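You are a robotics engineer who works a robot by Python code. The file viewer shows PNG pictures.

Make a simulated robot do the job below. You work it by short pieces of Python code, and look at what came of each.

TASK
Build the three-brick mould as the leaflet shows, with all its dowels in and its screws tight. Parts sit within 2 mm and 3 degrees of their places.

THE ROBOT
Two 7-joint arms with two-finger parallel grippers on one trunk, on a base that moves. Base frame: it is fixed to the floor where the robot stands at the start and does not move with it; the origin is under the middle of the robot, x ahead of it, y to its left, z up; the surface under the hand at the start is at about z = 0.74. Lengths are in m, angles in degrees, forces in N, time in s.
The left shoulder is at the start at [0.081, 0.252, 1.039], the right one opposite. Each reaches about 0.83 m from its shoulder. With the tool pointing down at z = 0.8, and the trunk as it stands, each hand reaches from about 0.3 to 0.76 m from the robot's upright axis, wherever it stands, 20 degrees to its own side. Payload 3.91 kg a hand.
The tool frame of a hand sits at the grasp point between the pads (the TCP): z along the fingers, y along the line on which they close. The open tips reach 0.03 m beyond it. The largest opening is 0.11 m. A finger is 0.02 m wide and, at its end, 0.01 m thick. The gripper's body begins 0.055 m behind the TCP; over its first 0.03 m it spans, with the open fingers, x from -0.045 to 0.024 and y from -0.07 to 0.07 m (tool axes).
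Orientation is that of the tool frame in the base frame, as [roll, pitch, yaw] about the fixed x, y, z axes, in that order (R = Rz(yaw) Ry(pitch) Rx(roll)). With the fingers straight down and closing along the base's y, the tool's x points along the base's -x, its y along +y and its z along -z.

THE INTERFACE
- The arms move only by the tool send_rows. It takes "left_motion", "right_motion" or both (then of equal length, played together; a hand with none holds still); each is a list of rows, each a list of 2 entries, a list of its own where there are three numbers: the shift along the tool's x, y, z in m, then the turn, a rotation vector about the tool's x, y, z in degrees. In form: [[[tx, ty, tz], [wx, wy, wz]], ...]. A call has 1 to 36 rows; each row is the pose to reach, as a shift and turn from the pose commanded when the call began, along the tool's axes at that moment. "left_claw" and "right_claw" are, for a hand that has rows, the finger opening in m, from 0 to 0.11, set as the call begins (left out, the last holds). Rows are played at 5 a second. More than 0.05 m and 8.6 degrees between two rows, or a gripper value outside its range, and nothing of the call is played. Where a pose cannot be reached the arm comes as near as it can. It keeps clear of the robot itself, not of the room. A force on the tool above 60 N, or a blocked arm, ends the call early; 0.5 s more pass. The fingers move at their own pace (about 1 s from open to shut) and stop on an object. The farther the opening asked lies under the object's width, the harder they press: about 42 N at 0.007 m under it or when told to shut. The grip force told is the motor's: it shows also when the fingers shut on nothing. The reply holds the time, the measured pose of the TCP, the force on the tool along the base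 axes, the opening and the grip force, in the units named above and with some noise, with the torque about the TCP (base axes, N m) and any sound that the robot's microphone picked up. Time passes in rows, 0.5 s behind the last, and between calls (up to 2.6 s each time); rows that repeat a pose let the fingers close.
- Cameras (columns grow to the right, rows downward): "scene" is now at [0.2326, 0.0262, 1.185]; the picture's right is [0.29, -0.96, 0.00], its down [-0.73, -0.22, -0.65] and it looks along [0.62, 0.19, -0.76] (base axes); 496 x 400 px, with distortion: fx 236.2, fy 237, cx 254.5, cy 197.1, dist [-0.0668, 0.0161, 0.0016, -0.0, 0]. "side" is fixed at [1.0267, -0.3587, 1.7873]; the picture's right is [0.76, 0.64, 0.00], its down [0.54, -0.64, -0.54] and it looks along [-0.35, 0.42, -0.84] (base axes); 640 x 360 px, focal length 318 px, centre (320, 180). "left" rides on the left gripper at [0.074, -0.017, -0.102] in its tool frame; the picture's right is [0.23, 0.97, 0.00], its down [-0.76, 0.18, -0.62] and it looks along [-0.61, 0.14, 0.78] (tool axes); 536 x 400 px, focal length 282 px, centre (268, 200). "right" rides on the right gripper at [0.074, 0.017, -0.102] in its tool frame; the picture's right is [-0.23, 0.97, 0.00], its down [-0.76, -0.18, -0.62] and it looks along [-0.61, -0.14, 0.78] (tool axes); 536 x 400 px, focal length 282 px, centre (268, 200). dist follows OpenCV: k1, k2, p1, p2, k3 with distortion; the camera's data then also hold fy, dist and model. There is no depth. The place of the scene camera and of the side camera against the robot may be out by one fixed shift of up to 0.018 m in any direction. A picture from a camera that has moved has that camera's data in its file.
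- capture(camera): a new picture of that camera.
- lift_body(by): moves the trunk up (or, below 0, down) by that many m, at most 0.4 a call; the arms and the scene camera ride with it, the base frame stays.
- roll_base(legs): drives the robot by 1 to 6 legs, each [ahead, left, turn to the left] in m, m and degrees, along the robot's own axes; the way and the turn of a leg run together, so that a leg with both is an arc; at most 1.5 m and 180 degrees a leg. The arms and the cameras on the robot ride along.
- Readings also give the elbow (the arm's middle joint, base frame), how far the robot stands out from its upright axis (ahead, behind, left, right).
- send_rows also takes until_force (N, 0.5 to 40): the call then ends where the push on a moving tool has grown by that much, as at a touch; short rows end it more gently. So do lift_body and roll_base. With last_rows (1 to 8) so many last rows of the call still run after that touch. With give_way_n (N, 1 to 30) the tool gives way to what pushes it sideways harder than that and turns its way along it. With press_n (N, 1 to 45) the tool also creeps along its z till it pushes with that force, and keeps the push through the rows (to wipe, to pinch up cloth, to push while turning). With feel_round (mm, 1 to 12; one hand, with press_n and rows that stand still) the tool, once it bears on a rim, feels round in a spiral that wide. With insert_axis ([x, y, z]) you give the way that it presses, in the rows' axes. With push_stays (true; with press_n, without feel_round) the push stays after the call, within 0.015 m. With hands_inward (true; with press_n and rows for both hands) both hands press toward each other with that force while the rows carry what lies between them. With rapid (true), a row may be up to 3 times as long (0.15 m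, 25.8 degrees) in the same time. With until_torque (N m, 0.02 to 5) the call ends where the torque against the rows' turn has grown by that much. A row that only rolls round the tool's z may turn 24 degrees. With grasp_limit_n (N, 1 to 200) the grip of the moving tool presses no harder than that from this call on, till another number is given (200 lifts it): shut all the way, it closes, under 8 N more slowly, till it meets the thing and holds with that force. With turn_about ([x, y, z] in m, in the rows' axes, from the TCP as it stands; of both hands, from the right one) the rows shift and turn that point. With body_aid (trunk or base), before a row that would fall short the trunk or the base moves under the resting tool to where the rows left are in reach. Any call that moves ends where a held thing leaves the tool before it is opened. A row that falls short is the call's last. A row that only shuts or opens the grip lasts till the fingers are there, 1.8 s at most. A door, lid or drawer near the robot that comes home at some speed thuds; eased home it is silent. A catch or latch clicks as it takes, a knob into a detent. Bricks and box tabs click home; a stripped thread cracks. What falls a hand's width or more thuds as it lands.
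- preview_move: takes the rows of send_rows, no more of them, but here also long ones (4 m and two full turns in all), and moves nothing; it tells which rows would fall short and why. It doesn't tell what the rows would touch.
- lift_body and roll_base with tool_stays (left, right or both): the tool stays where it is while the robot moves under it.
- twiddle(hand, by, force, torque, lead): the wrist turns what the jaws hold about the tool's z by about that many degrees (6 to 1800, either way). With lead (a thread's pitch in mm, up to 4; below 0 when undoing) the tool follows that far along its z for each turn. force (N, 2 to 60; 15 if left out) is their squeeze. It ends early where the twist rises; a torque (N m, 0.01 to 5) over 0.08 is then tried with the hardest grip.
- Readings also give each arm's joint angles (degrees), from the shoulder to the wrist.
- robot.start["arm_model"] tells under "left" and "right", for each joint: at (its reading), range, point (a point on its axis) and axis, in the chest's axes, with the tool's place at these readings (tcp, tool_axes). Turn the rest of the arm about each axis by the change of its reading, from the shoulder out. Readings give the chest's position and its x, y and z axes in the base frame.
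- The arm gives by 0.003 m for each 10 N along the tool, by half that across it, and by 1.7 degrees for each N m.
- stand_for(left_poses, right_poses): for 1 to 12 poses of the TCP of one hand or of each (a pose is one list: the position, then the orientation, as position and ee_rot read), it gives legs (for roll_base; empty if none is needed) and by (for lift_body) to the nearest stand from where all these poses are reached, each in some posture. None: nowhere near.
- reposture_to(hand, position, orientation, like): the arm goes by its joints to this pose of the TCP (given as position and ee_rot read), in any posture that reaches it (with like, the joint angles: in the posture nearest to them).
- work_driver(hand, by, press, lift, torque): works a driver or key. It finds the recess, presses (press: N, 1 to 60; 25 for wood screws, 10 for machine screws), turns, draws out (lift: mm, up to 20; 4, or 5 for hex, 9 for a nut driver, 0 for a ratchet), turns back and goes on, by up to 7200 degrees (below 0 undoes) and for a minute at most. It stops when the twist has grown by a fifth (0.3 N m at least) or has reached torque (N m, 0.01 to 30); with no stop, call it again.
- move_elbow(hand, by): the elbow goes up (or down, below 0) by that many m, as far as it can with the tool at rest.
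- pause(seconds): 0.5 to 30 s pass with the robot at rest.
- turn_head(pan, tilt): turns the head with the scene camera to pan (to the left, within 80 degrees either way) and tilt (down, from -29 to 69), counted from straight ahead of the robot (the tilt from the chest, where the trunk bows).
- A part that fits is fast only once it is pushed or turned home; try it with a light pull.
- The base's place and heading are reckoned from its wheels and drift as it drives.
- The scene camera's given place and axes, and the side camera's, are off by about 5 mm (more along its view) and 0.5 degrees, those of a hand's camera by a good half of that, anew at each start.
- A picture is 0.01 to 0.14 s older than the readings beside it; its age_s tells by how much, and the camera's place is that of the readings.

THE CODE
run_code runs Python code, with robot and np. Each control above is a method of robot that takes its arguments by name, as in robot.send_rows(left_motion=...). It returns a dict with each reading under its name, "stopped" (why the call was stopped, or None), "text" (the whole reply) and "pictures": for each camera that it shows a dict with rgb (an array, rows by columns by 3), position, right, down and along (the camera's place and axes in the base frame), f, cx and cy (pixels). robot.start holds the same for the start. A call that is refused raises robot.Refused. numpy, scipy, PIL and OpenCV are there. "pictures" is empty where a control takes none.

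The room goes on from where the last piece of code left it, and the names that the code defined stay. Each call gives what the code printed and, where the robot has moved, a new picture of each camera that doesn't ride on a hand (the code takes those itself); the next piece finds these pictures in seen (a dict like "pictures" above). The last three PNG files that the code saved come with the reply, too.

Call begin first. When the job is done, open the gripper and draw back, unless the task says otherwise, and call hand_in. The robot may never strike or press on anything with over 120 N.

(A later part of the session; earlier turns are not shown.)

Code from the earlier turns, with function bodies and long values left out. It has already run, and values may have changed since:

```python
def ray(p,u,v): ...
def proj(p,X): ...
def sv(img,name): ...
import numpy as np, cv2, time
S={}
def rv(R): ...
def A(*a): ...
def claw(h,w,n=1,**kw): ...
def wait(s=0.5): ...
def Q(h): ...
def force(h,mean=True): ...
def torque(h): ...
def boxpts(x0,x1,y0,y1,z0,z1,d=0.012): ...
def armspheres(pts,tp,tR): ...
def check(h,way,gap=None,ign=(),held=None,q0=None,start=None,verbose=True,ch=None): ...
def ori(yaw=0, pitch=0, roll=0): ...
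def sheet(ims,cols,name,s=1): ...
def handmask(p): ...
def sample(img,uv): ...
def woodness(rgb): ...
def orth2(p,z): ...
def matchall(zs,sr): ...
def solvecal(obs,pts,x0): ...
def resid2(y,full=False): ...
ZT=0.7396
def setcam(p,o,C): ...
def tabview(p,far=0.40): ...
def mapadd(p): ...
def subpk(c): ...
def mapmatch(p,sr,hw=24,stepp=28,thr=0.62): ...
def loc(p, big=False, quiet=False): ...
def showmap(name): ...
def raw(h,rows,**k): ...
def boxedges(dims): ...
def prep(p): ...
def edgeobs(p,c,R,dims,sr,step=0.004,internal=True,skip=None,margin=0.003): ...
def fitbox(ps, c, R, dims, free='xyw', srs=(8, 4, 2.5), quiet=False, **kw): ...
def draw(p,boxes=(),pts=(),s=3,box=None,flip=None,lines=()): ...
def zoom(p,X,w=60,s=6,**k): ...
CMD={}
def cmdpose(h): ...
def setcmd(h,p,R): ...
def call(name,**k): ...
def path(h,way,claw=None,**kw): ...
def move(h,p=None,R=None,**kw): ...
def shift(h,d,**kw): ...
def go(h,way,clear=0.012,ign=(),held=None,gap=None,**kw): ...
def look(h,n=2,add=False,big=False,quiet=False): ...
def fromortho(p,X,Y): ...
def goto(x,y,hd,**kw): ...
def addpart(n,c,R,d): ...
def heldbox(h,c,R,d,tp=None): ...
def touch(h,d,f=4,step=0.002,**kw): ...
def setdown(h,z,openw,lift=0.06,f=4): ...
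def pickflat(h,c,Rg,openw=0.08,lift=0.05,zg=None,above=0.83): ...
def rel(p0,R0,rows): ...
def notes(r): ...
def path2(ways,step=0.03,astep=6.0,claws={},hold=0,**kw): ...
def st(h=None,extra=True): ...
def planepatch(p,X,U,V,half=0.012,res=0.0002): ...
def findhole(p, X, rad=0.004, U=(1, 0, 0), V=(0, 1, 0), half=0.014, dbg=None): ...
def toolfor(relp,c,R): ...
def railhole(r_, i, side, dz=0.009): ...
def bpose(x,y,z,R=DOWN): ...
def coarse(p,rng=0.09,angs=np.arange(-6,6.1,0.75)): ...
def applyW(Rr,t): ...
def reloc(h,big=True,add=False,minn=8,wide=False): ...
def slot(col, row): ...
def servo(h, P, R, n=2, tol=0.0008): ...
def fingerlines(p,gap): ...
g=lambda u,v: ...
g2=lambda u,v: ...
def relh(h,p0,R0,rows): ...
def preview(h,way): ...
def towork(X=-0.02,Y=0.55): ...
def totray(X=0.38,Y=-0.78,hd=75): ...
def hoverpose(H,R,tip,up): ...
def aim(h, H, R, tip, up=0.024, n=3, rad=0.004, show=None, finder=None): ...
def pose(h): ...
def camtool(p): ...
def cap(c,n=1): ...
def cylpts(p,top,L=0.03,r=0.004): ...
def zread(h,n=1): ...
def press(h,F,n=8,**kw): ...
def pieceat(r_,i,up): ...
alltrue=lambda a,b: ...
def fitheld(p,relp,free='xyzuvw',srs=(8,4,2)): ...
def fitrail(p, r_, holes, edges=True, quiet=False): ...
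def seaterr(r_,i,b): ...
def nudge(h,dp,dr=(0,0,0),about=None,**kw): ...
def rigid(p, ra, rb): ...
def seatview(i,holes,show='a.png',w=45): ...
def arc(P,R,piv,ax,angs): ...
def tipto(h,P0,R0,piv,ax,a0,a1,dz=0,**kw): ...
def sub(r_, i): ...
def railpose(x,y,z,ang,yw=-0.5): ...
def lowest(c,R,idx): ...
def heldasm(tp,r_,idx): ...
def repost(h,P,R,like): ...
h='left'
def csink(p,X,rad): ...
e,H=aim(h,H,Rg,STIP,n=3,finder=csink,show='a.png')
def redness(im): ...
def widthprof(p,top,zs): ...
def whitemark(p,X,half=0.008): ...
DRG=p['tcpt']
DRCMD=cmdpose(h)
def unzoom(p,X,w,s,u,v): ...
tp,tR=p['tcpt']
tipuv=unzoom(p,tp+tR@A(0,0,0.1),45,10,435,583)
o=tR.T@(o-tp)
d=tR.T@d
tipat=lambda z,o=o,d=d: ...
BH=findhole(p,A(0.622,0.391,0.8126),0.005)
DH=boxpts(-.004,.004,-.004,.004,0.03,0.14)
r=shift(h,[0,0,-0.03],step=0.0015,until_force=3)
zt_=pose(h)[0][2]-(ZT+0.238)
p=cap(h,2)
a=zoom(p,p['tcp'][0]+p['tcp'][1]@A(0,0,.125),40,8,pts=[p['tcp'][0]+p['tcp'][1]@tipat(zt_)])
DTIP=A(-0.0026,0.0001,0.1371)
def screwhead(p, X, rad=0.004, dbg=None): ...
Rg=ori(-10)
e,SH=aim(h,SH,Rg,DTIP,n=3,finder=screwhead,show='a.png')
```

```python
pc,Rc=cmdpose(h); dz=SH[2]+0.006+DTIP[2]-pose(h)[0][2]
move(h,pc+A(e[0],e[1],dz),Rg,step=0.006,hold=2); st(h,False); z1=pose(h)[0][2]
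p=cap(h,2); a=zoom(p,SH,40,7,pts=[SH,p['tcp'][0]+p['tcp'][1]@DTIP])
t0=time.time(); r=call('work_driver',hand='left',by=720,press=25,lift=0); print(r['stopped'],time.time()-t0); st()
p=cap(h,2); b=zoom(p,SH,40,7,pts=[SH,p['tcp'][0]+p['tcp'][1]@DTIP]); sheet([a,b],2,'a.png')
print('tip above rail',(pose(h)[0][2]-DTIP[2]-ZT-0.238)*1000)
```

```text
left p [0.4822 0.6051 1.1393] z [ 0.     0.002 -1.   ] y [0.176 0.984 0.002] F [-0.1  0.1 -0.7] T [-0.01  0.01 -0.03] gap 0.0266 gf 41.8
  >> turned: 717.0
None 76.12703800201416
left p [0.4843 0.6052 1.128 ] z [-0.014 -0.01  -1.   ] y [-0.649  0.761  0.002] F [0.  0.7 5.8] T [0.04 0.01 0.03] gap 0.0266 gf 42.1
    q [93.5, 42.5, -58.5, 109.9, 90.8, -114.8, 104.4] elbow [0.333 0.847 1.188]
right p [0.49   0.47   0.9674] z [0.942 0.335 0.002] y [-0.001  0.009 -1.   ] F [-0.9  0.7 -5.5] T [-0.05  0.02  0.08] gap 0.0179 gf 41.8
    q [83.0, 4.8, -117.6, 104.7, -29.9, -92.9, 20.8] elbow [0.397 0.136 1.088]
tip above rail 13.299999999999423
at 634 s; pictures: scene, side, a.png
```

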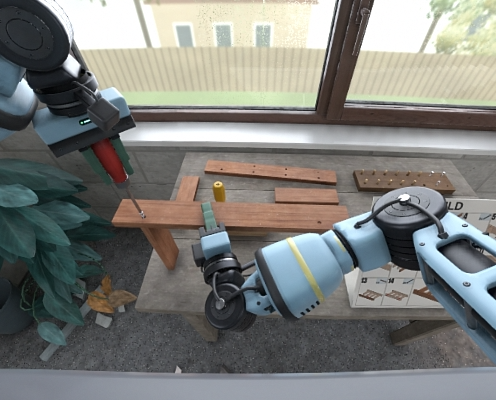

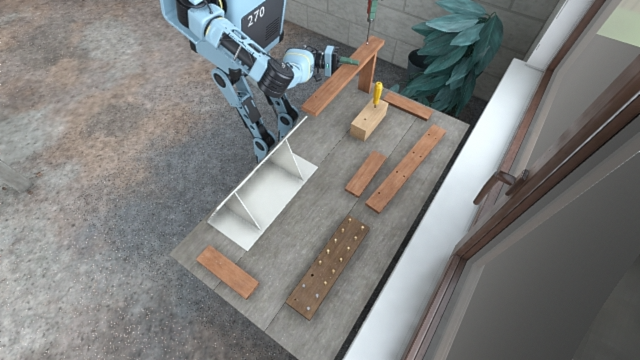

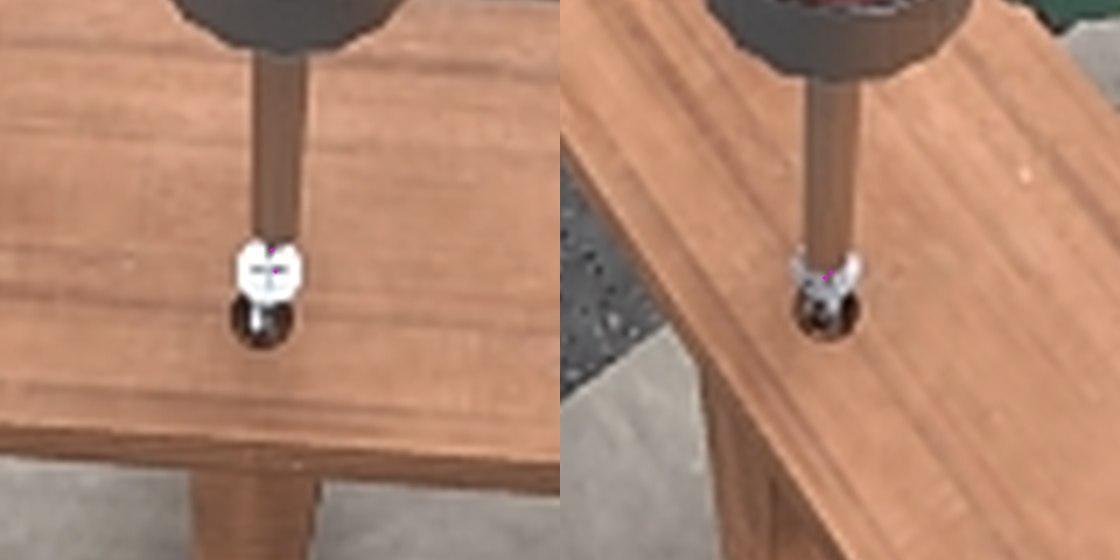

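```python
def drive(h,by=3600,top=ZT+0.238,**kw):
    kw.setdefault('press',25); kw.setdefault('lift',0)
    t0=time.time(); c0=S['clock']; r=call('work_driver',hand=h,by=by,**kw); print('stopped:',r['stopped'],'wall',round(time.time()-t0),'sim',round(S['clock']-c0)); st()
    print('tip above rail',round((pose(h)[0][2]-DTIP[2]-top)*1000,1))
    p=cap(h,2); sv(zoom(p,p['tcp'][0]+p['tcp'][1]@DTIP,40,9,pts=[p['tcp'][0]+p['tcp'][1]@DTIP]),'a.png'); return r
r=drive('left')
```

```text
>> turned: 1038.0
stopped: None wall 72 sim 46
left p [0.4819 0.6073 1.1225] z [ 0.03  -0.001 -1.   ] y [-0.097 -0.995 -0.002] F [1.2 0.7 7.1] T [ 0.05 -0.05  0.  ] gap 0.0266 gf 42.4
    q [91.8, 42.9, -57.2, 112.1, 87.8, -114.6, -121.4] elbow [0.331 0.85  1.182]
right p [0.4917 0.4694 0.9681] z [0.942 0.336 0.002] y [ 0.     0.004 -1.   ] F [-0.6  0.2 -6.3] T [-0.21 -0.02  0.05] gap 0.0179 gf 42.4
    q [83.1, 4.8, -117.6, 104.8, -29.8, -92.9, 20.6] elbow [0.397 0.136 1.088]
tip above rail 7.8
at 680 s; pictures: scene, side, a.png
```

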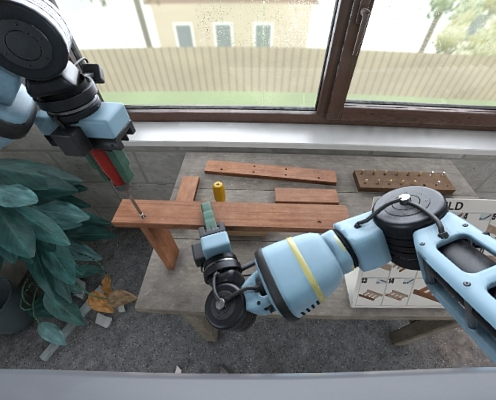

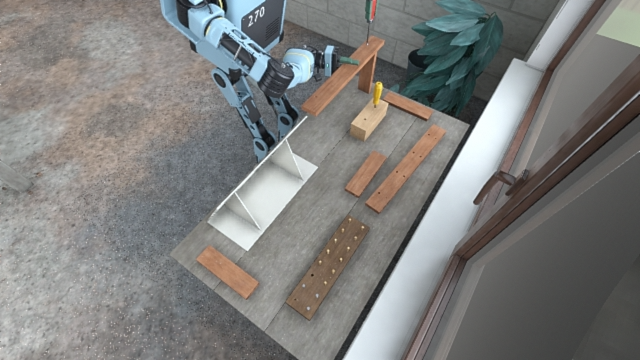

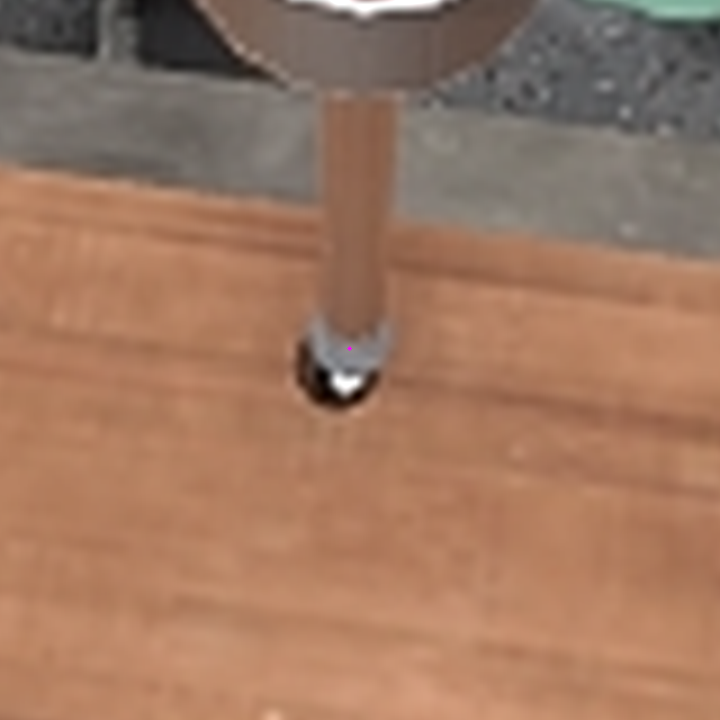

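```python
def upright(h):
    p,R=pose(h); w=np.degrees(np.cross(R[:,2],[0,0,-1.])); 
    if np.linalg.norm(w)<0.8: return
    wt=R.T@w; rows=[[[0,0,0],(wt*k/3).tolist()] for k in(1,2,3)]+[[[0,0,0],wt.tolist()]]
    r=call('send_rows',**{h+'_motion':rows},turn_about=DTIP.tolist()); CMD[h]=None; st(h,False)
upright('left'); r=drive('left')
```

```text
left p [0.4871 0.6072 1.123 ] z [-0.002 -0.003 -1.   ] y [-0.093 -0.996  0.003] F [1.2 0.5 5.6] T [-0.07 -0.04  0.04] gap 0.0266 gf 42.3
  >> turned: 989.0
stopped: None wall 75 sim 54
left p [0.483  0.608  1.1186] z [ 0.028 -0.003 -1.   ] y [-0.059 -0.998  0.002] F [1.4 0.3 3.8] T [-0.01 -0.11 -0.01] gap 0.0266 gf 41.5
    q [91.1, 43.0, -57.2, 112.2, 87.3, -114.3, -119.5] elbow [0.331 0.848 1.18 ]
right p [0.4917 0.4694 0.968 ] z [0.942 0.336 0.003] y [ 0.001  0.008 -1.   ] F [-0.2  0.9 -6.8] T [-0.13  0.03  0.06] gap 0.0179 gf 42.5
    q [83.1, 4.8, -117.6, 104.8, -29.8, -92.9, 20.7] elbow [0.397 0.134 1.086]
tip above rail 3.9
at 736 s; pictures: scene, side, a.png
```

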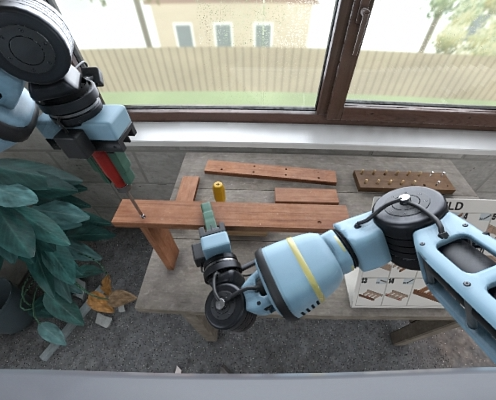

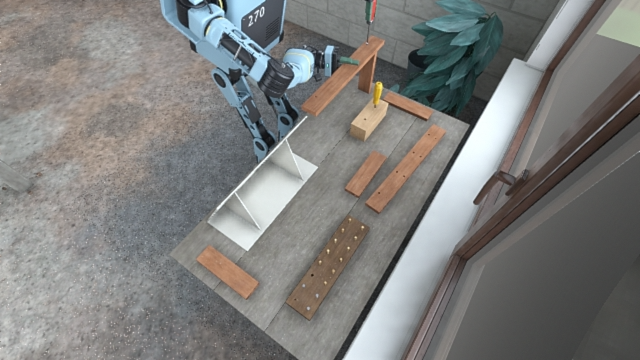

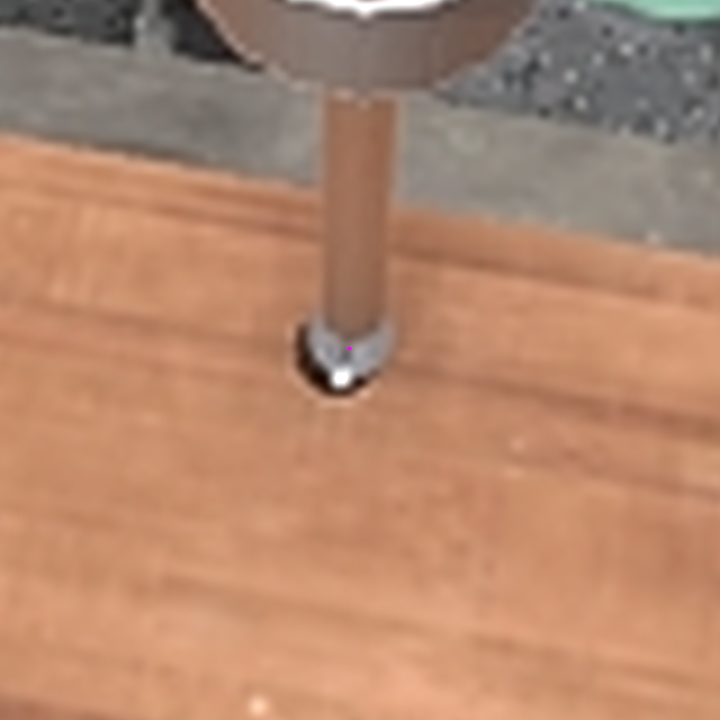

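```python
r=drive('left')
```

```text
>> turned: 231.0
  >> stopped: the twist has grown
stopped: the twist has grown wall 20 sim 13
left p [0.4849 0.6069 1.1171] z [ 0.031  0.006 -1.   ] y [ 0.138 -0.99  -0.002] F [-0.3 -0.3 -0.6] T [0.02 0.02 0.  ] gap 0.0266 gf 41.9
    q [91.2, 42.7, -57.4, 112.2, 86.9, -114.6, -108.0] elbow [0.332 0.846 1.18 ]
right p [0.4916 0.4694 0.967 ] z [0.944 0.331 0.   ] y [-0.003  0.008 -1.   ] F [ 0.5 -0.7 -5.2] T [-0.12 -0.   -0.03] gap 0.0179 gf 42.0
    q [83.1, 4.8, -117.5, 104.8, -29.7, -92.9, 20.6] elbow [0.397 0.134 1.086]
tip above rail 2.4
at 749 s; pictures: scene, side, a.png
```

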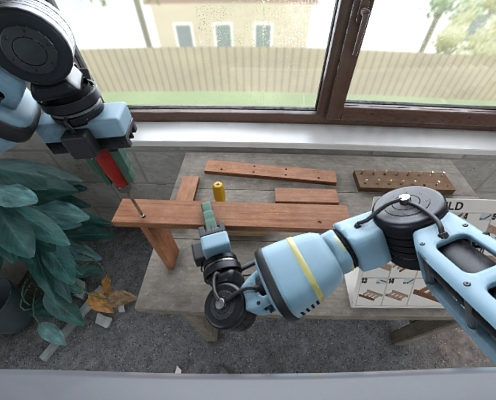

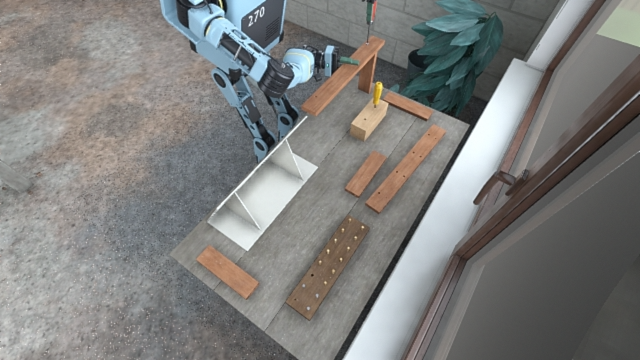

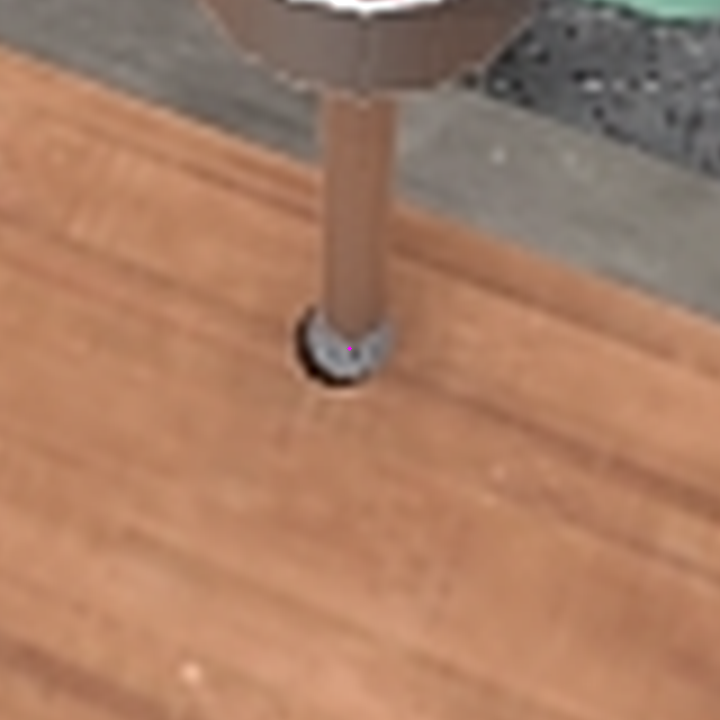

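```python
h='left'; upright(h)
press(h,25,8); st(h,False); print('tip above rail',round((pose(h)[0][2]-DTIP[2]-ZT-0.238)*1000,1))
def stroke(h,deg,F=25,step=5,**kw):
    n=int(abs(deg)/step); rows=[[[0,0,0],[0,0,deg*k/n]] for k in range(1,n+1)]+[[[0,0,0],[0,0,deg]]]
    r=call('send_rows',**{h+'_motion':rows},press_n=F,turn_about=DTIP.tolist(),**kw); CMD[h]=None
    print('stroke',deg,r['stopped'],'Tz',torque(h)[2].round(2),'other',torque('right' if h=='left' else 'left').round(2),'F',force(h).round(1),'q7',Q(h)[6],'tip',round((pose(h)[0][2]-DTIP[2]-ZT-0.238)*1000,1)); return r
stroke(h,15); stroke(h,15); stroke(h,15)
p=cap(h,2); sv(zoom(p,p['tcp'][0]+p['tcp'][1]@DTIP,30,12),'a.png')
```

```text
left p [0.4884 0.6091 1.1173] z [-0.     0.002 -1.   ] y [ 0.14  -0.99  -0.002] F [-1.1 -0.4 -0.4] T [0.02 0.1  0.  ] gap 0.0266 gf 42.2
left p [0.4878 0.6069 1.1178] z [-0.002  0.001 -1.   ] y [ 0.14  -0.99  -0.002] F [-2.2  0.4 21.2] T [-0.    0.41 -0.01] gap 0.0266 gf 42.7
tip above rail 3.1
stroke 15 None Tz 0.39 other [-0.09 -0.   -0.37] F [-2.7 -0.6 23.6] q7 -123.6 tip 3.1
stroke 15 None Tz 0.32 other [-0.09 -0.01 -0.34] F [-1.7 -0.8 23.8] q7 -138.3 tip 3.0
stroke 15 None Tz 0.29 other [-0.1   0.01 -0.31] F [-2.9 -1.1 24. ] q7 -152.8 tip 2.4
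at 755 s; pictures: scene, side, a.png
```

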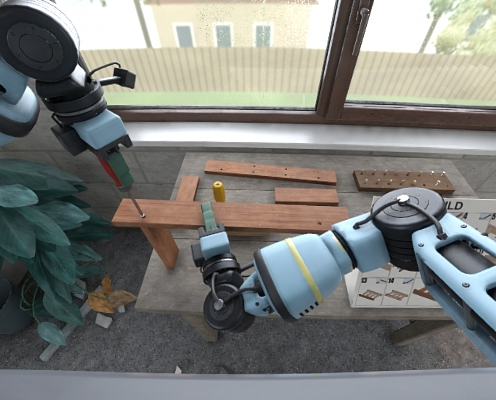

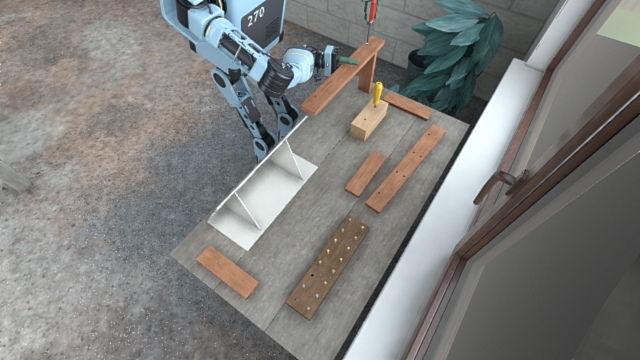

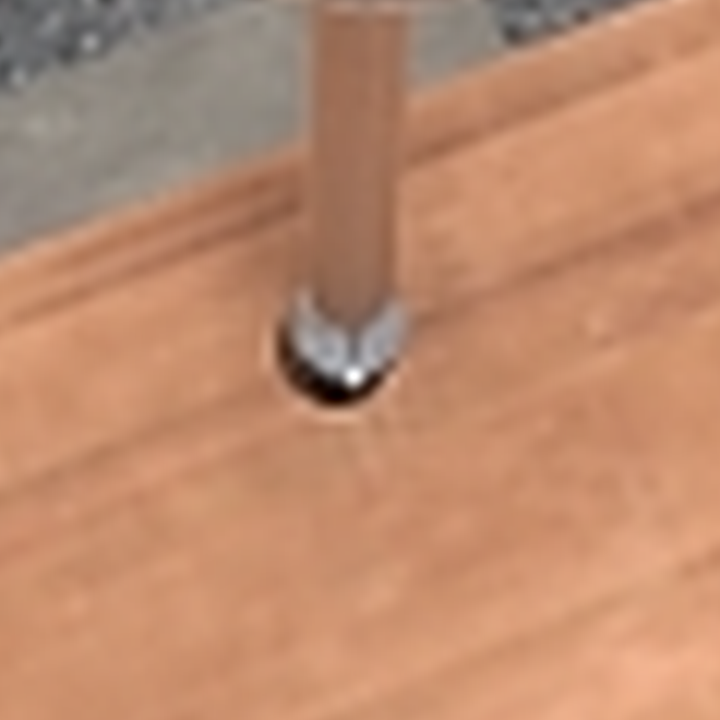

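```python
press(h,5,5); r=drive('left',by=540,torque=0.55)
```

```text
>> turned: 538.0
stopped: None wall 62 sim 45
left p [0.4829 0.6046 1.1145] z [-0.008 -0.016 -1.   ] y [-0.891  0.453  0.   ] F [0.6 0.5 4.8] T [-0.04 -0.09 -0.03] gap 0.0266 gf 42.2
    q [90.2, 42.3, -56.2, 111.0, 88.2, -115.1, 126.8] elbow [0.33  0.845 1.172]
right p [0.4905 0.469  0.9671] z [0.943 0.333 0.002] y [-0.001  0.007 -1.   ] F [-0.5  0.4 -4.7] T [-0.03  0.02  0.04] gap 0.0179 gf 42.1
    q [83.2, 4.8, -117.5, 104.9, -29.9, -93.0, 20.6] elbow [0.396 0.138 1.086]
tip above rail -0.2
at 800 s; pictures: scene, side, a.png
```

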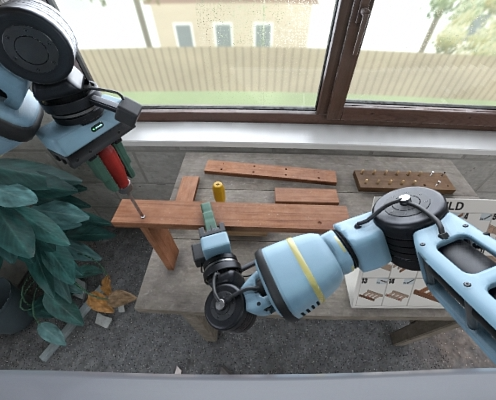

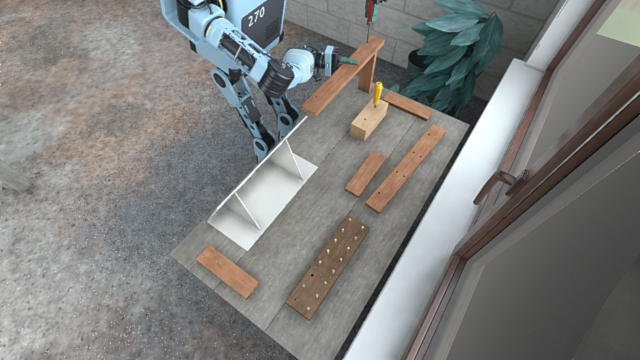

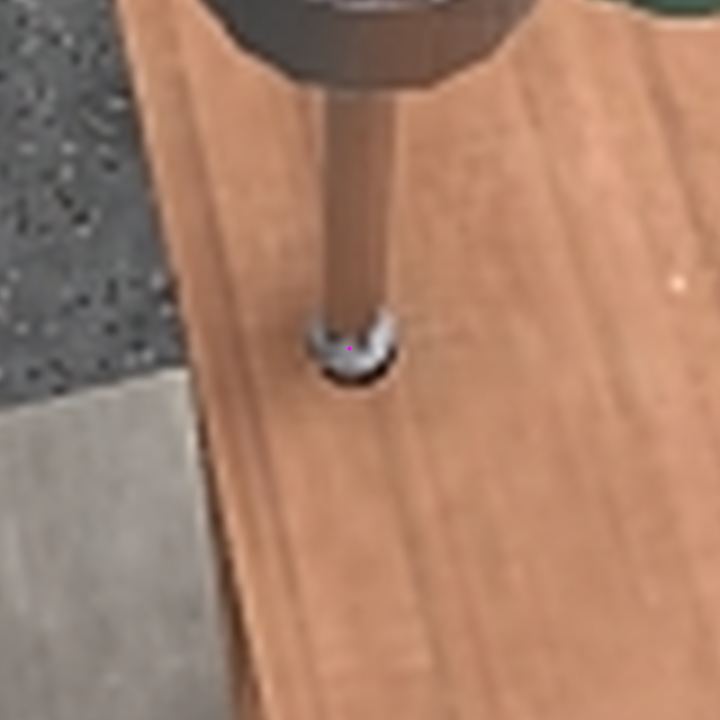

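```python
import datetime
import inspect, types
out=[]
for k,v in list(globals().items()):
    if isinstance(v,types.FunctionType) and v.__globals__ is globals():
        out.append(k+str(inspect.signature(v))[:150].replace('\n',''))
print('; '.join(out))
```

```text
up(rgb, name, s=2, box=None); cap(c, n=1); ray(p, u, v); onz(p, u, v, z); proj(p, X); ortho(p, z, x0, x1, y0, y1, res=0.001); grid(img, x0, x1, y0, y1, res, step=0.05); sv(img, name); tri(obs); upd(r); E2R(e); R2E(R); RV(v); rv(R); Rz(a); Ry(a); Rx(a); A(*a); unit(v); pose(h); frame(z, x=None, y=None); st(h=None, extra=True); notes(r); call(name, **k); mkrows(p0, R0, way, step=0.03, astep=6.0, ease=True); rel(p0, R0, rows); preview(h, way); path(h, way, claw=None, **kw); move(h, p=None, R=None, **kw); shift(h, d, **kw); claw(h, w, n=1, **kw); wait(s=0.5); rot180(p); chest(); fk(h, q, ch=None); ik(h, p, R, q0, ch=None, it=80, margin=2.0); Q(h); base(); goto(x, y, hd, **kw); toW(p); toB(p); force(h, mean=True); torque(h); applycal(p); boxpts(x0, x1, y0, y1, z0, z1, d=0.012); handpts(h, gap); addhull(n, P); addbox(n, x0, x1, y0, y1, z0, z1); sdist(eq, P); armspheres(pts, tp, tR); check(h, way, gap=None, ign=(), held=None, q0=None, start=None, verbose=True, ch=None); viewpose(h, T, R, dist, ang=22); ori(yaw=0, pitch=0, roll=0); sheet(ims, cols, name, s=1); handmask(p); sample(img, uv); woodness(rgb); orth2(p, z); subpk(c); matchall(zs, sr); solvecal(obs, pts, x0); resid2(y, full=False); setcam(p, o, C); tabview(p, far=0.4); mapadd(p); mapmatch(p, sr, hw=24, stepp=28, thr=0.62); loc(p, big=False, quiet=False); showmap(name); raw(h, rows, **k); boxedges(dims); prep(p); edgeobs(p, c, R, dims, sr, step=0.004, internal=True, skip=None, margin=0.003, loose=None, usemask=True); fitbox(ps, c, R, dims, free='xyw', srs=(8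, 4, 2.5), quiet=False, **kw); draw(p, boxes=(), pts=(), s=3, box=None, flip=None, lines=()); zoom(p, X, w=60, s=6, **k); cmdpose(h); setcmd(h, p, R); path2(ways, step=0.03, astep=6.0, claws={}, hold=0, **kw); go(h, way, clear=0.012, ign=(), held=None, gap=None, **kw); look(h, n=2, add=False, big=False, quiet=False); fromortho(p, X, Y); reloc(h, big=True, add=False, minn=8, wide=False); addpart(n, c, R, d); heldbox(h, c, R, d, tp=None); touch(h, d, f=4, step=0.002, **kw); setdown(h, z, openw, lift=0.06, f=4); pickflat(h, c, Rg, openw=0.08, lift=0.05, zg=None, above=0.83); planepatch(p, X, U, V, half=0.012, res=0.0002); findhole(p, X, rad=0.004, U=(1, 0, 0), V=(0, 1, 0), half=0.014, dbg=None); toolfor(relp, c, R); railhole(r_, i, side, dz=0.009); bpose(x, y, z, R=array([[-1.,  0.,  0.],       [ 0.,  1.,  0.],       [ 0.,  0., -1.]])); coarse(p, rng=0.09, angs=array([-6.  , -5.25, -4.5 , -3.75, -3.  , -2.25, -1.5 , -0.75,  0.  ,  0.75,  1.5 ,  2.25,  3.  ,  3.75,  4.5 ,  5.25,  6.  ])); applyW(Rr, t); slot(col, row); servo(h, P, R, n=2, tol=0.0008); fingerlines(p, gap); g(u, v); g2(u, v); _rel(p0, R0, rows); relh(h, p0, R0, rows); towork(X=-0.02, Y=0.55); totray(X=0.38, Y=-0.78, hd=75); hoverpose(H, R, tip, up); aim(h, H, R, tip, up=0.024, n=3, rad=0.004, show=None, finder=None); fn(i); camtool(p); _cap(c, n=1); cylpts(p, top, L=0.03, r=0.004); press(h, F, n=8, **kw); zread(h, n=1); pieceat(r_, i, up); alltrue(a, b); fitheld(p, relp, free='xyzuvw', srs=(8, 4, 2)); fitrail(p, r_, holes, edges=True, quiet=False); seaterr(r_, i, b); nudge(h, dp, dr=(0, 0, 0), about=None, **kw); rigid(p, ra, rb); seatview(i, holes, show='a.png', w=45); arc(P, R, piv, ax, angs); tipto(h, P0, R0, piv, ax, a0, a1, dz=0, **kw); sub(r_, i); railpose(x, y, z, ang, yw=-0.5); lowest(c, R, idx); heldasm(tp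, r_, idx); repost(h, P, R, like); csink(p, X, rad); redness(im); widthprof(p, top, zs); whitemark(p, X, half=0.008); unzoom(p, X, w, s, u, v); tipat(z, o=array([ 0.0762, -0.0132, -0.1047]), d=array([-0.3074,  0.0528,  0.9501])); screwhead(p, X, rad=0.004, dbg=None); drive(h, by=3600, top=0.9776, **kw); upright(h); stroke(h, deg, F=25, step=5, **kw)
at 800 s; pictures: none, as the robot has not moved
```

```python
h='left'
press(h,25,4); st()
for k in range(8):
    r=stroke(h,25)
    if abs(torque(h)[2])>0.6 or Q(h)[6]<-110: break
```

```text
left p [0.4835 0.6055 1.1153] z [-0.005 -0.017 -1.   ] y [-0.892  0.452 -0.003] F [-0.3  0.1 20.9] T [0.02 0.01 0.  ] gap 0.0266 gf 41.6
    q [90.0, 42.3, -56.1, 111.1, 88.0, -114.9, 126.7] elbow [0.333 0.845 1.173]
right p [0.4906 0.4694 0.9662] z [0.944 0.331 0.007] y [ 0.003  0.012 -1.   ] F [ 0.5  0.2 -5.1] T [-0.   -0.04 -0.06] gap 0.0179 gf 42.0
    q [83.0, 4.7, -117.5, 104.7, -29.9, -93.1, 20.8] elbow [0.395 0.138 1.087]
stroke 25 None Tz 0.39 other [-0.06  0.02 -0.26] F [-1.6  0.4 24.4] q7 102.3 tip -0.6
stroke 25 None Tz 0.44 other [-0.08  0.02 -0.23] F [-1.5  0.1 24.3] q7 77.4 tip -0.9
stroke 25 None Tz 0.47 other [-0.06  0.02 -0.27] F [-0.4  1.  24. ] q7 52.2 tip -0.9
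stroke 25 None Tz 0.47 other [-0.09 -0.   -0.32] F [-2.2  1.9 24.9] q7 26.6 tip -1.2
stroke 25 None Tz 0.44 other [-0.06  0.02 -0.24] F [-1.1  2.4 24.3] q7 1.7 tip -0.9
stroke 25 None Tz 0.45 other [-0.07  0.02 -0.27] F [-0.8  2.5 23.3] q7 -23.3 tip -0.3
stroke 25 None Tz 0.45 other [-0.09  0.01 -0.24] F [ 0.5  1.4 23.4] q7 -48.5 tip -1.3
stroke 25 None Tz 0.49 other [-0.05  0.03 -0.3 ] F [ 1.5  1.3 23.1] q7 -73.4 tip -1.1
at 813 s; pictures: scene, side
```

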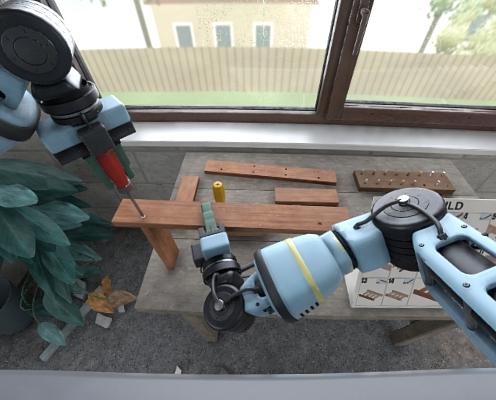

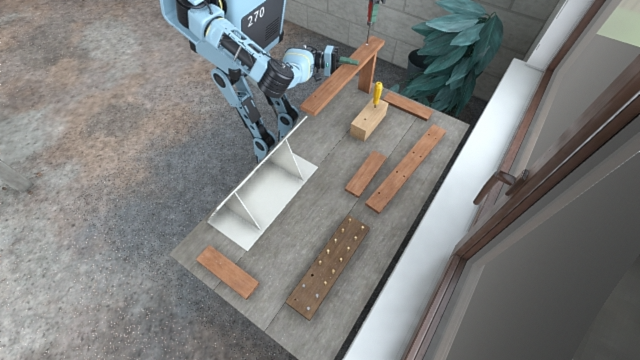

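```python
stroke(h,-100,F=20,step=10); stroke(h,-100,F=20,step=10)
for k in range(8):
    r=stroke(h,25)
    if abs(torque(h)[2])>0.68 or Q(h)[6]<-110: break
p=cap(h,2); sv(zoom(p,p['tcp'][0]+p['tcp'][1]@DTIP,40,9),'a.png')
```

```text
stroke -100 None Tz -0.01 other [-0.06 -0.04 -0.04] F [-0.   1.3 16.7] q7 26.1 tip -1.5
stroke -100 None Tz -0.02 other [-0.05 -0.01 -0.06] F [ 0.1 -0.8 18.3] q7 126.4 tip -0.5
stroke 25 None Tz 0.48 other [-0.08  0.03 -0.25] F [-0.9  0.1 23.7] q7 102.5 tip -0.6
stroke 25 None Tz 0.43 other [-0.09  0.03 -0.32] F [-1.3  1.2 24.6] q7 77.3 tip -1.3
stroke 25 None Tz 0.46 other [-0.15  0.06 -0.28] F [-1.1  1.2 24.5] q7 52.1 tip -2.2
stroke 25 None Tz 0.49 other [-0.11  0.03 -0.34] F [-0.9  1.4 24. ] q7 27.3 tip -2.3
stroke 25 None Tz 0.5 other [-0.06  0.02 -0.32] F [ 0.6  2.5 24.2] q7 1.4 tip -1.8
stroke 25 None Tz 0.46 other [-0.06  0.   -0.31] F [-0.1  1.7 24.3] q7 -23.7 tip -0.6
stroke 25 None Tz 0.47 other [-0.02 -0.02 -0.29] F [ 0.4  1.3 24.4] q7 -48.9 tip -2.2
stroke 25 None Tz 0.48 other [-0.07  0.09 -0.24] F [ 1.   2.1 22.9] q7 -73.7 tip -1.9
at 831 s; pictures: scene, side, a.png
```

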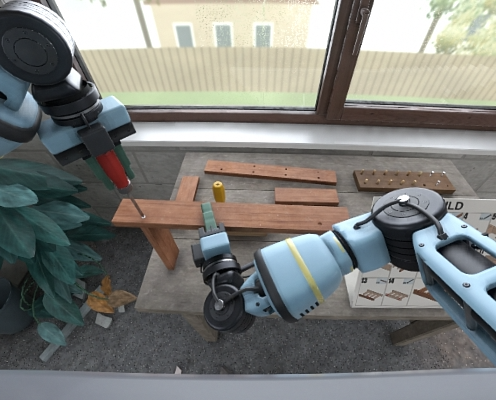

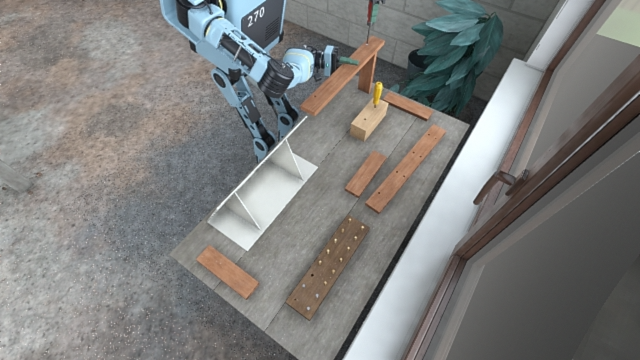

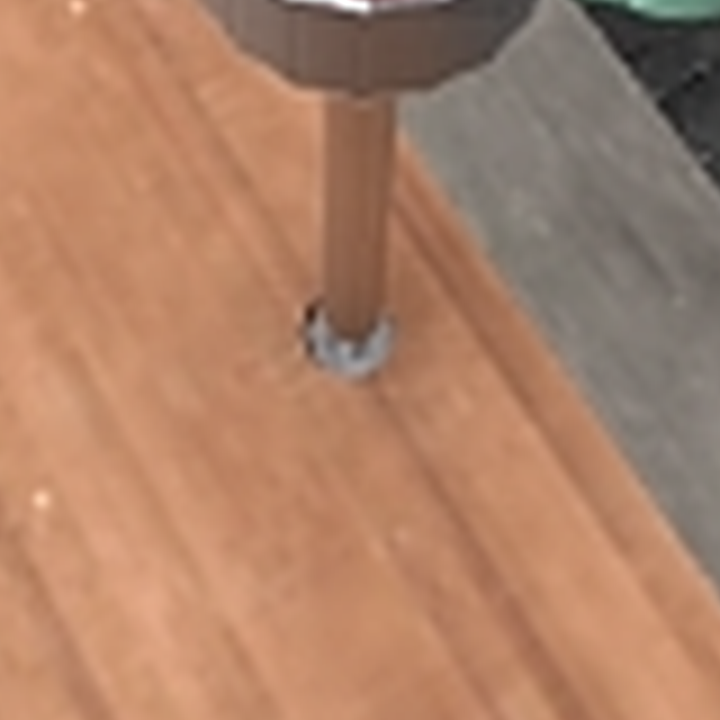

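```python
def ratchet(h,lim=0.68,d=25,n=8):
    q7=Q(h)[6]; back=126-q7
    while back>5:
        b=min(100,back); stroke(h,-b,F=20,step=10); back-=b
    for k in range(n):
        r=stroke(h,d)
        if abs(torque(h)[2])>lim or Q(h)[6]<-110: break
ratchet(h)
p=cap(h,2); sv(zoom(p,p['tcp'][0]+p['tcp'][1]@DTIP,40,9),'a.png')
```

```text
stroke -100 None Tz 0.03 other [-0.1   0.01 -0.08] F [ 0.1  0.9 19.3] q7 26.2 tip -1.4
stroke -99.69999999999999 None Tz -0.02 other [-0.06 -0.03 -0.04] F [-0.1  0.  17.9] q7 125.8 tip -1.9
stroke 25 None Tz 0.55 other [-0.01 -0.03 -0.25] F [-0.3  1.2 25. ] q7 102.1 tip -2.6
stroke 25 None Tz 1.06 other [-0.05  0.18 -0.54] F [-1.8  0.4 26.6] q7 77.5 tip -2.2
at 839 s; pictures: scene, side, a.png
```

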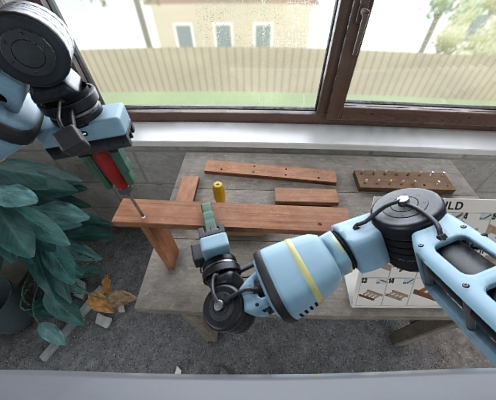

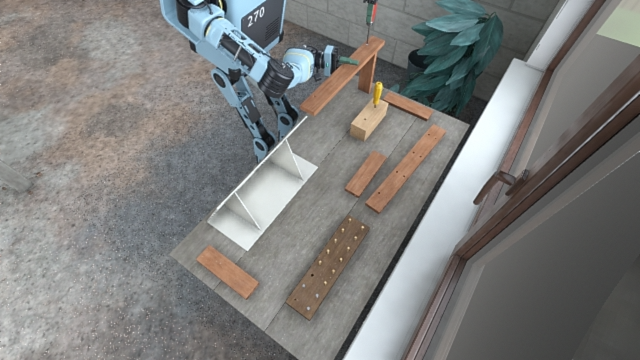

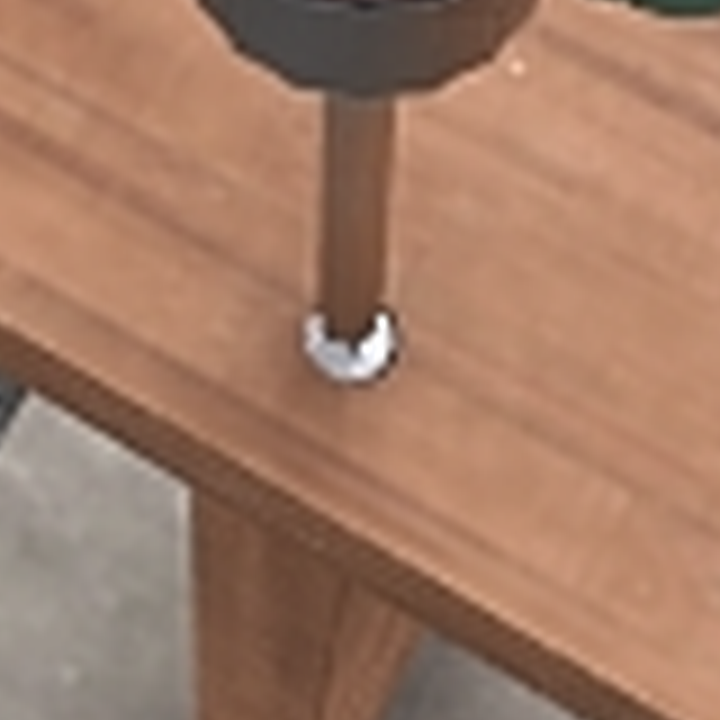

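```python
stroke(h,-20,F=10,step=5)
press(h,3,3); st()
shift(h,[0,0,0.006],step=0.002,hold=1); st()
shift(h,[0,0,0.035],step=0.01,hold=1); st()
p=cap(h,3); X=A(0.484,0.606,ZT+0.238); sv(zoom(p,X,40,9),'a.png')
```

```text
stroke -20 None Tz 0.04 other [-0.11 -0.01  0.03] F [0.4 0.2 8.3] q7 96.1 tip -2.7
left p [0.4825 0.6078 1.1121] z [-0.012 -0.023 -1.   ] y [-0.541  0.841 -0.012] F [ 0.9 -0.3  3.8] T [ 0.01 -0.09  0.  ] gap 0.0268 gf 41.7
    q [88.2, 41.8, -53.9, 111.0, 87.4, -116.3, 96.0] elbow [0.333 0.842 1.163]
right p [0.4898 0.47   0.9673] z [0.942 0.335 0.002] y [-0.     0.006 -1.   ] F [-0.2 -0.2 -4.9] T [-0.17  0.    0.08] gap 0.0179 gf 41.9
    q [83.3, 4.8, -117.5, 105.0, -29.9, -93.1, 20.5] elbow [0.399 0.135 1.087]
left p [0.4828 0.6072 1.1179] z [-0.016 -0.021 -1.   ] y [-0.538  0.843 -0.009] F [-0.4  0.  -2.6] T [ 0.04 -0.   -0.01] gap 0.0268 gf 41.7
    q [94.6, 44.4, -61.8, 110.6, 91.4, -111.3, 96.0] elbow [0.332 0.856 1.192]
right p [0.49   0.4701 0.967 ] z [0.942 0.335 0.002] y [-0.002  0.01  -1.   ] F [-1.1 -0.1 -4.8] T [-0.04  0.03  0.  ] gap 0.0179 gf 42.6
    q [83.1, 4.7, -117.5, 104.8, -29.9, -93.1, 20.7] elbow [0.397 0.137 1.089]
left p [0.4835 0.6077 1.1522] z [-0.016 -0.02  -1.   ] y [-0.537  0.844 -0.009] F [-0.  -0.1 -0.6] T [ 0.01 -0.    0.03] gap 0.0268 gf 42.4
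    q [104.4, 45.1, -67.9, 108.8, 97.8, -109.7, 96.3] elbow [0.331 0.857 1.229]
right p [0.4898 0.47   0.9669] z [0.942 0.335 0.002] y [-0.002  0.01  -1.   ] F [ 0.1 -0.2 -4.7] T [-0.01  0.03 -0.02] gap 0.0179 gf 42.6
    q [83.2, 4.8, -117.5, 104.9, -29.9, -93.1, 20.7] elbow [0.396 0.136 1.086]
at 843 s; pictures: scene, side, a.png
```

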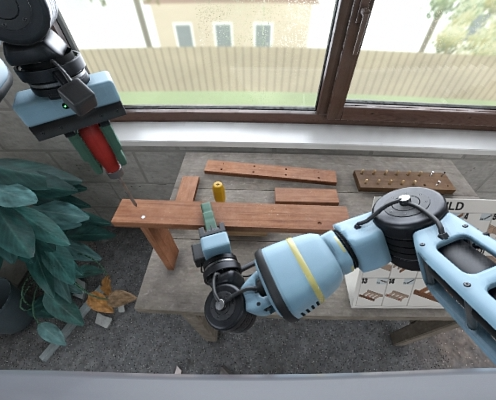

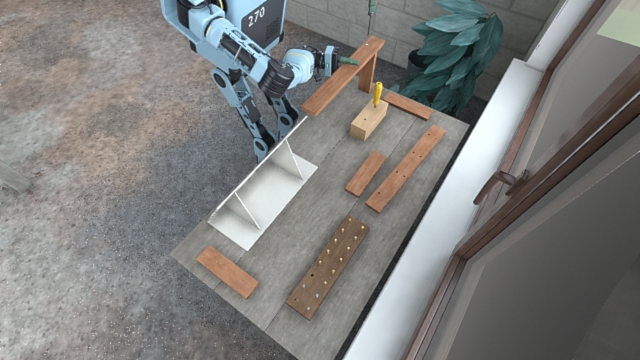

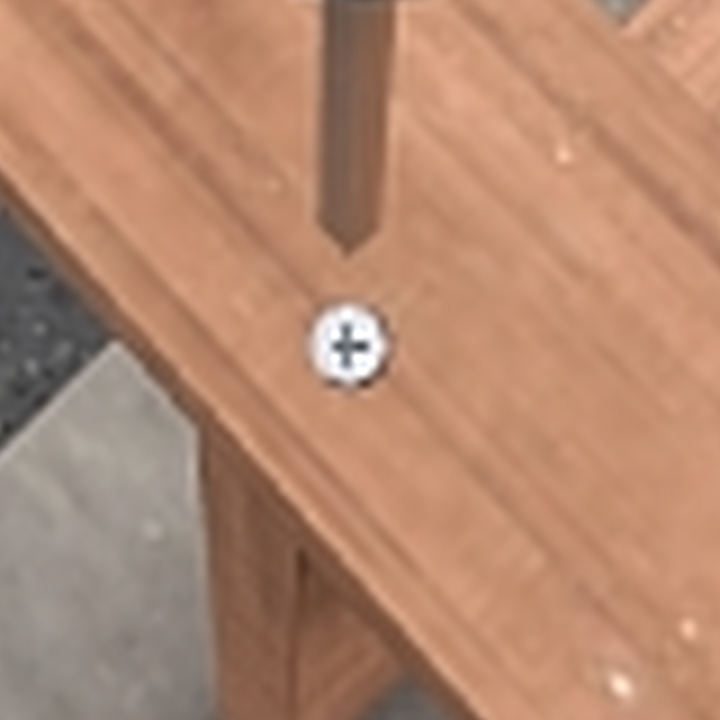

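```python
print(DRG, DRCMD, BH, DH)
Rd=ori(-90.5)
HD=np.vstack([boxpts(-.017,.012,-.014,.014,-.05,.06),boxpts(-.006,0.001,-.003,.003,.06,.137,0.01)])
BHOLE=A(0.6218,0.3897,0.8126)
Ph=hoverpose(BHOLE,Rd,DTIP,0.018)
way=[(A(0.49,0.60,1.16),Rd),(A(0.60,0.54,1.16),Rd),(A(Ph[0],Ph[1],1.16),Rd),(Ph,Rd)]
print(check('left',way,held=HD,ign=('drivers',)))
go('left',way,held=HD,ign=('drivers',),clear=0.01); st()
p=look('left',2); sv(zoom(p,BHOLE,70,5,pts=[BHOLE,p['tcp'][0]+p['tcp'][1]@DTIP]),'a.png')
```

```text
(array([0.6223, 0.3922, 0.8835]), array([[ 0.0098,  1.    , -0.0019],
       [ 1.    , -0.0098, -0.0001],
       [-0.0001, -0.0019, -1.    ]])) (array([0.6224, 0.3905, 0.8834]), array([[ 0.008 ,  1.    , -0.0008],
       [ 1.    , -0.008 , -0.001 ],
       [-0.001 , -0.0008, -1.    ]])) (array([0.6218, 0.3897, 0.8126]), np.float64(0.005087469468136553), 0.6753191947937012) [[-0.004 -0.004  0.03 ]
 [-0.004 -0.004  0.041]
 [-0.004 -0.004  0.052]
 [-0.004 -0.004  0.063]
 [-0.004 -0.004  0.074]
 [-0.004 -0.004  0.085]
 [-0.004 -0.004  0.096]
 [-0.004 -0.004  0.107]
 [-0.004 -0.004  0.118]
 [-0.004 -0.004  0.129]
 [-0.004 -0.004  0.14 ]
 [-0.004  0.004  0.03 ]
 [-0.004  0.004  0.041]
 [-0.004  0.004  0.052]
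 [-0.004  0.004  0.063]
 [-0.004  0.004  0.074]
 [-0.004  0.004  0.085]
 [-0.004  0.004  0.096]
 [-0.004  0.004  0.107]
 [-0.004  0.004  0.118]
 [-0.004  0.004  0.129]
 [-0.004  0.004  0.14 ]
 [ 0.004 -0.004  0.03 ]
 [ 0.004 -0.004  0.041]
 [ 0.004 -0.004  0.052]
 [ 0.004 -0.004  0.063]
 [ 0.004 -0.004  0.074]
 [ 0.004 -0.004  0.085]
 [ 0.004 -0.004  0.096]
 [ 0.004 -0.004  0.107]
 [ 0.004 -0.004  0.118]
 [ 0.004 -0.004  0.129]
 [ 0.004 -0.004  0.14 ]
 [ 0.004  0.004  0.03 ]
 [ 0.004  0.004  0.041]
 [ 0.004  0.004  0.052]
 [ 0.004  0.004  0.063]
 [ 0.004  0.004  0.074]
 [ 0.004  0.004  0.085]
 [ 0.004  0.004  0.096]
 [ 0.004  0.004  0.107]
 [ 0.004  0.004  0.118]
 [ 0.004  0.004  0.129]
 [ 0.004  0.004  0.14 ]]
  check left ikfail 0 q [ 93.   1. -80.  55.  74. -91. -39.] [('block/held', 0.014), ('r1/held', 0.037), ('r1/body', 0.045), ('piece/held', 0.055)]
(np.float64(0.013700000000000045), 0, array([ 93.228 ,   0.8045, -79.894 ,  55.1707,  74.3635, -91.0254, -38.805 ]))
left p [0.6198 0.392  0.9681] z [ 0.     0.003 -1.   ] y [ 1.    -0.008  0.   ] F [0.9 0.3 0.1] T [ 0.05 -0.01  0.02] gap 0.0268 gf 41.8
    q [98.3, 1.5, -90.2, 55.8, 84.3, -85.7, -37.5] elbow [0.413 0.621 1.184]
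right p [0.4899 0.47   0.9669] z [0.942 0.335 0.002] y [-0.002  0.012 -1.   ] F [ 0.4 -0.2 -4.5] T [0.01 0.02 0.  ] gap 0.0179 gf 42.7
    q [83.2, 4.8, -117.5, 104.9, -29.9, -93.1, 20.7] elbow [0.396 0.136 1.086]
  loc left n 312 inl 306 med 0.05 d [ 0.19 -0.02 -1.59  0.08 -0.02  0.  ]
at 851 s; pictures: scene, side, a.png
```

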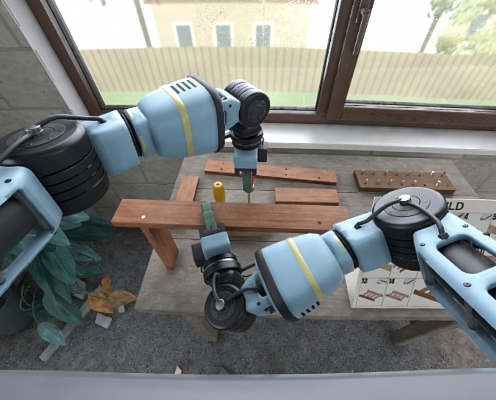

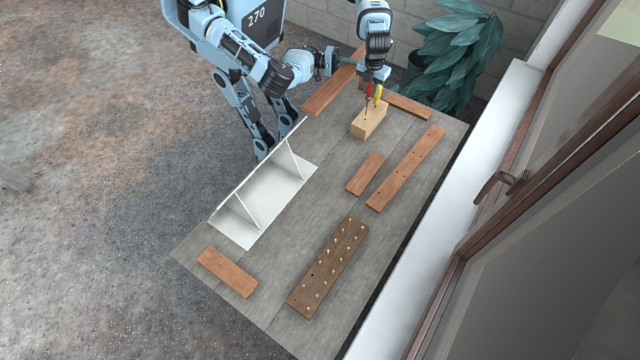

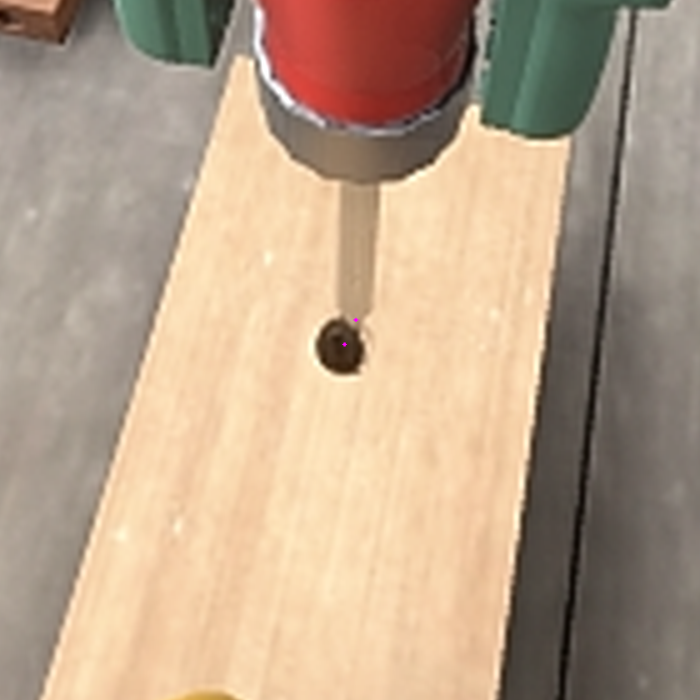

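```python
e,Hh=aim('left',BHOLE,Rd,DTIP,n=2,rad=0.005)
nudge('left',A(e[0],e[1],0),hold=1)
e,Hh=aim('left',BHOLE,Rd,DTIP,n=1,rad=0.005)
nudge('left',A(e[0],e[1],0)*0.8,hold=1)
pc,Rc=cmdpose('left')
r=move('left',A(pc[0],pc[1],0.879),Rc,step=0.004,until_force=4); st('left')
```

```text
hole [0.6222 0.3897 0.8126] d 9.2 q 0.65 hole-tip [  2.6  -1.6 -19.6] tilt [-0.11  0.06  0.15]
  hole [0.6207 0.3889 0.8126] d 10.2 q 0.64 hole-tip [  1.2  -1.7 -15.4] tilt [-0.18  0.03  0.06]
  hole [0.6216 0.3883 0.8126] d 10.3 q 0.66 hole-tip [ -1.    0.3 -15.4] tilt [-0.14 -0.01  0.05]
  stopped: stopped in row 22 (left hand): the force on the tool changed by as much as was asked
left p [0.6234 0.389  0.8842] z [ 0.     0.005 -1.   ] y [ 1.    -0.008  0.   ] F [0.2 0.9 0.4] T [ 0.    0.   -0.01] gap 0.0268 gf 41.9
    q [91.1, -2.7, -93.6, 45.9, 81.5, -78.1, -42.1] elbow [0.402 0.596 1.141]
at 858 s; pictures: scene, side
```

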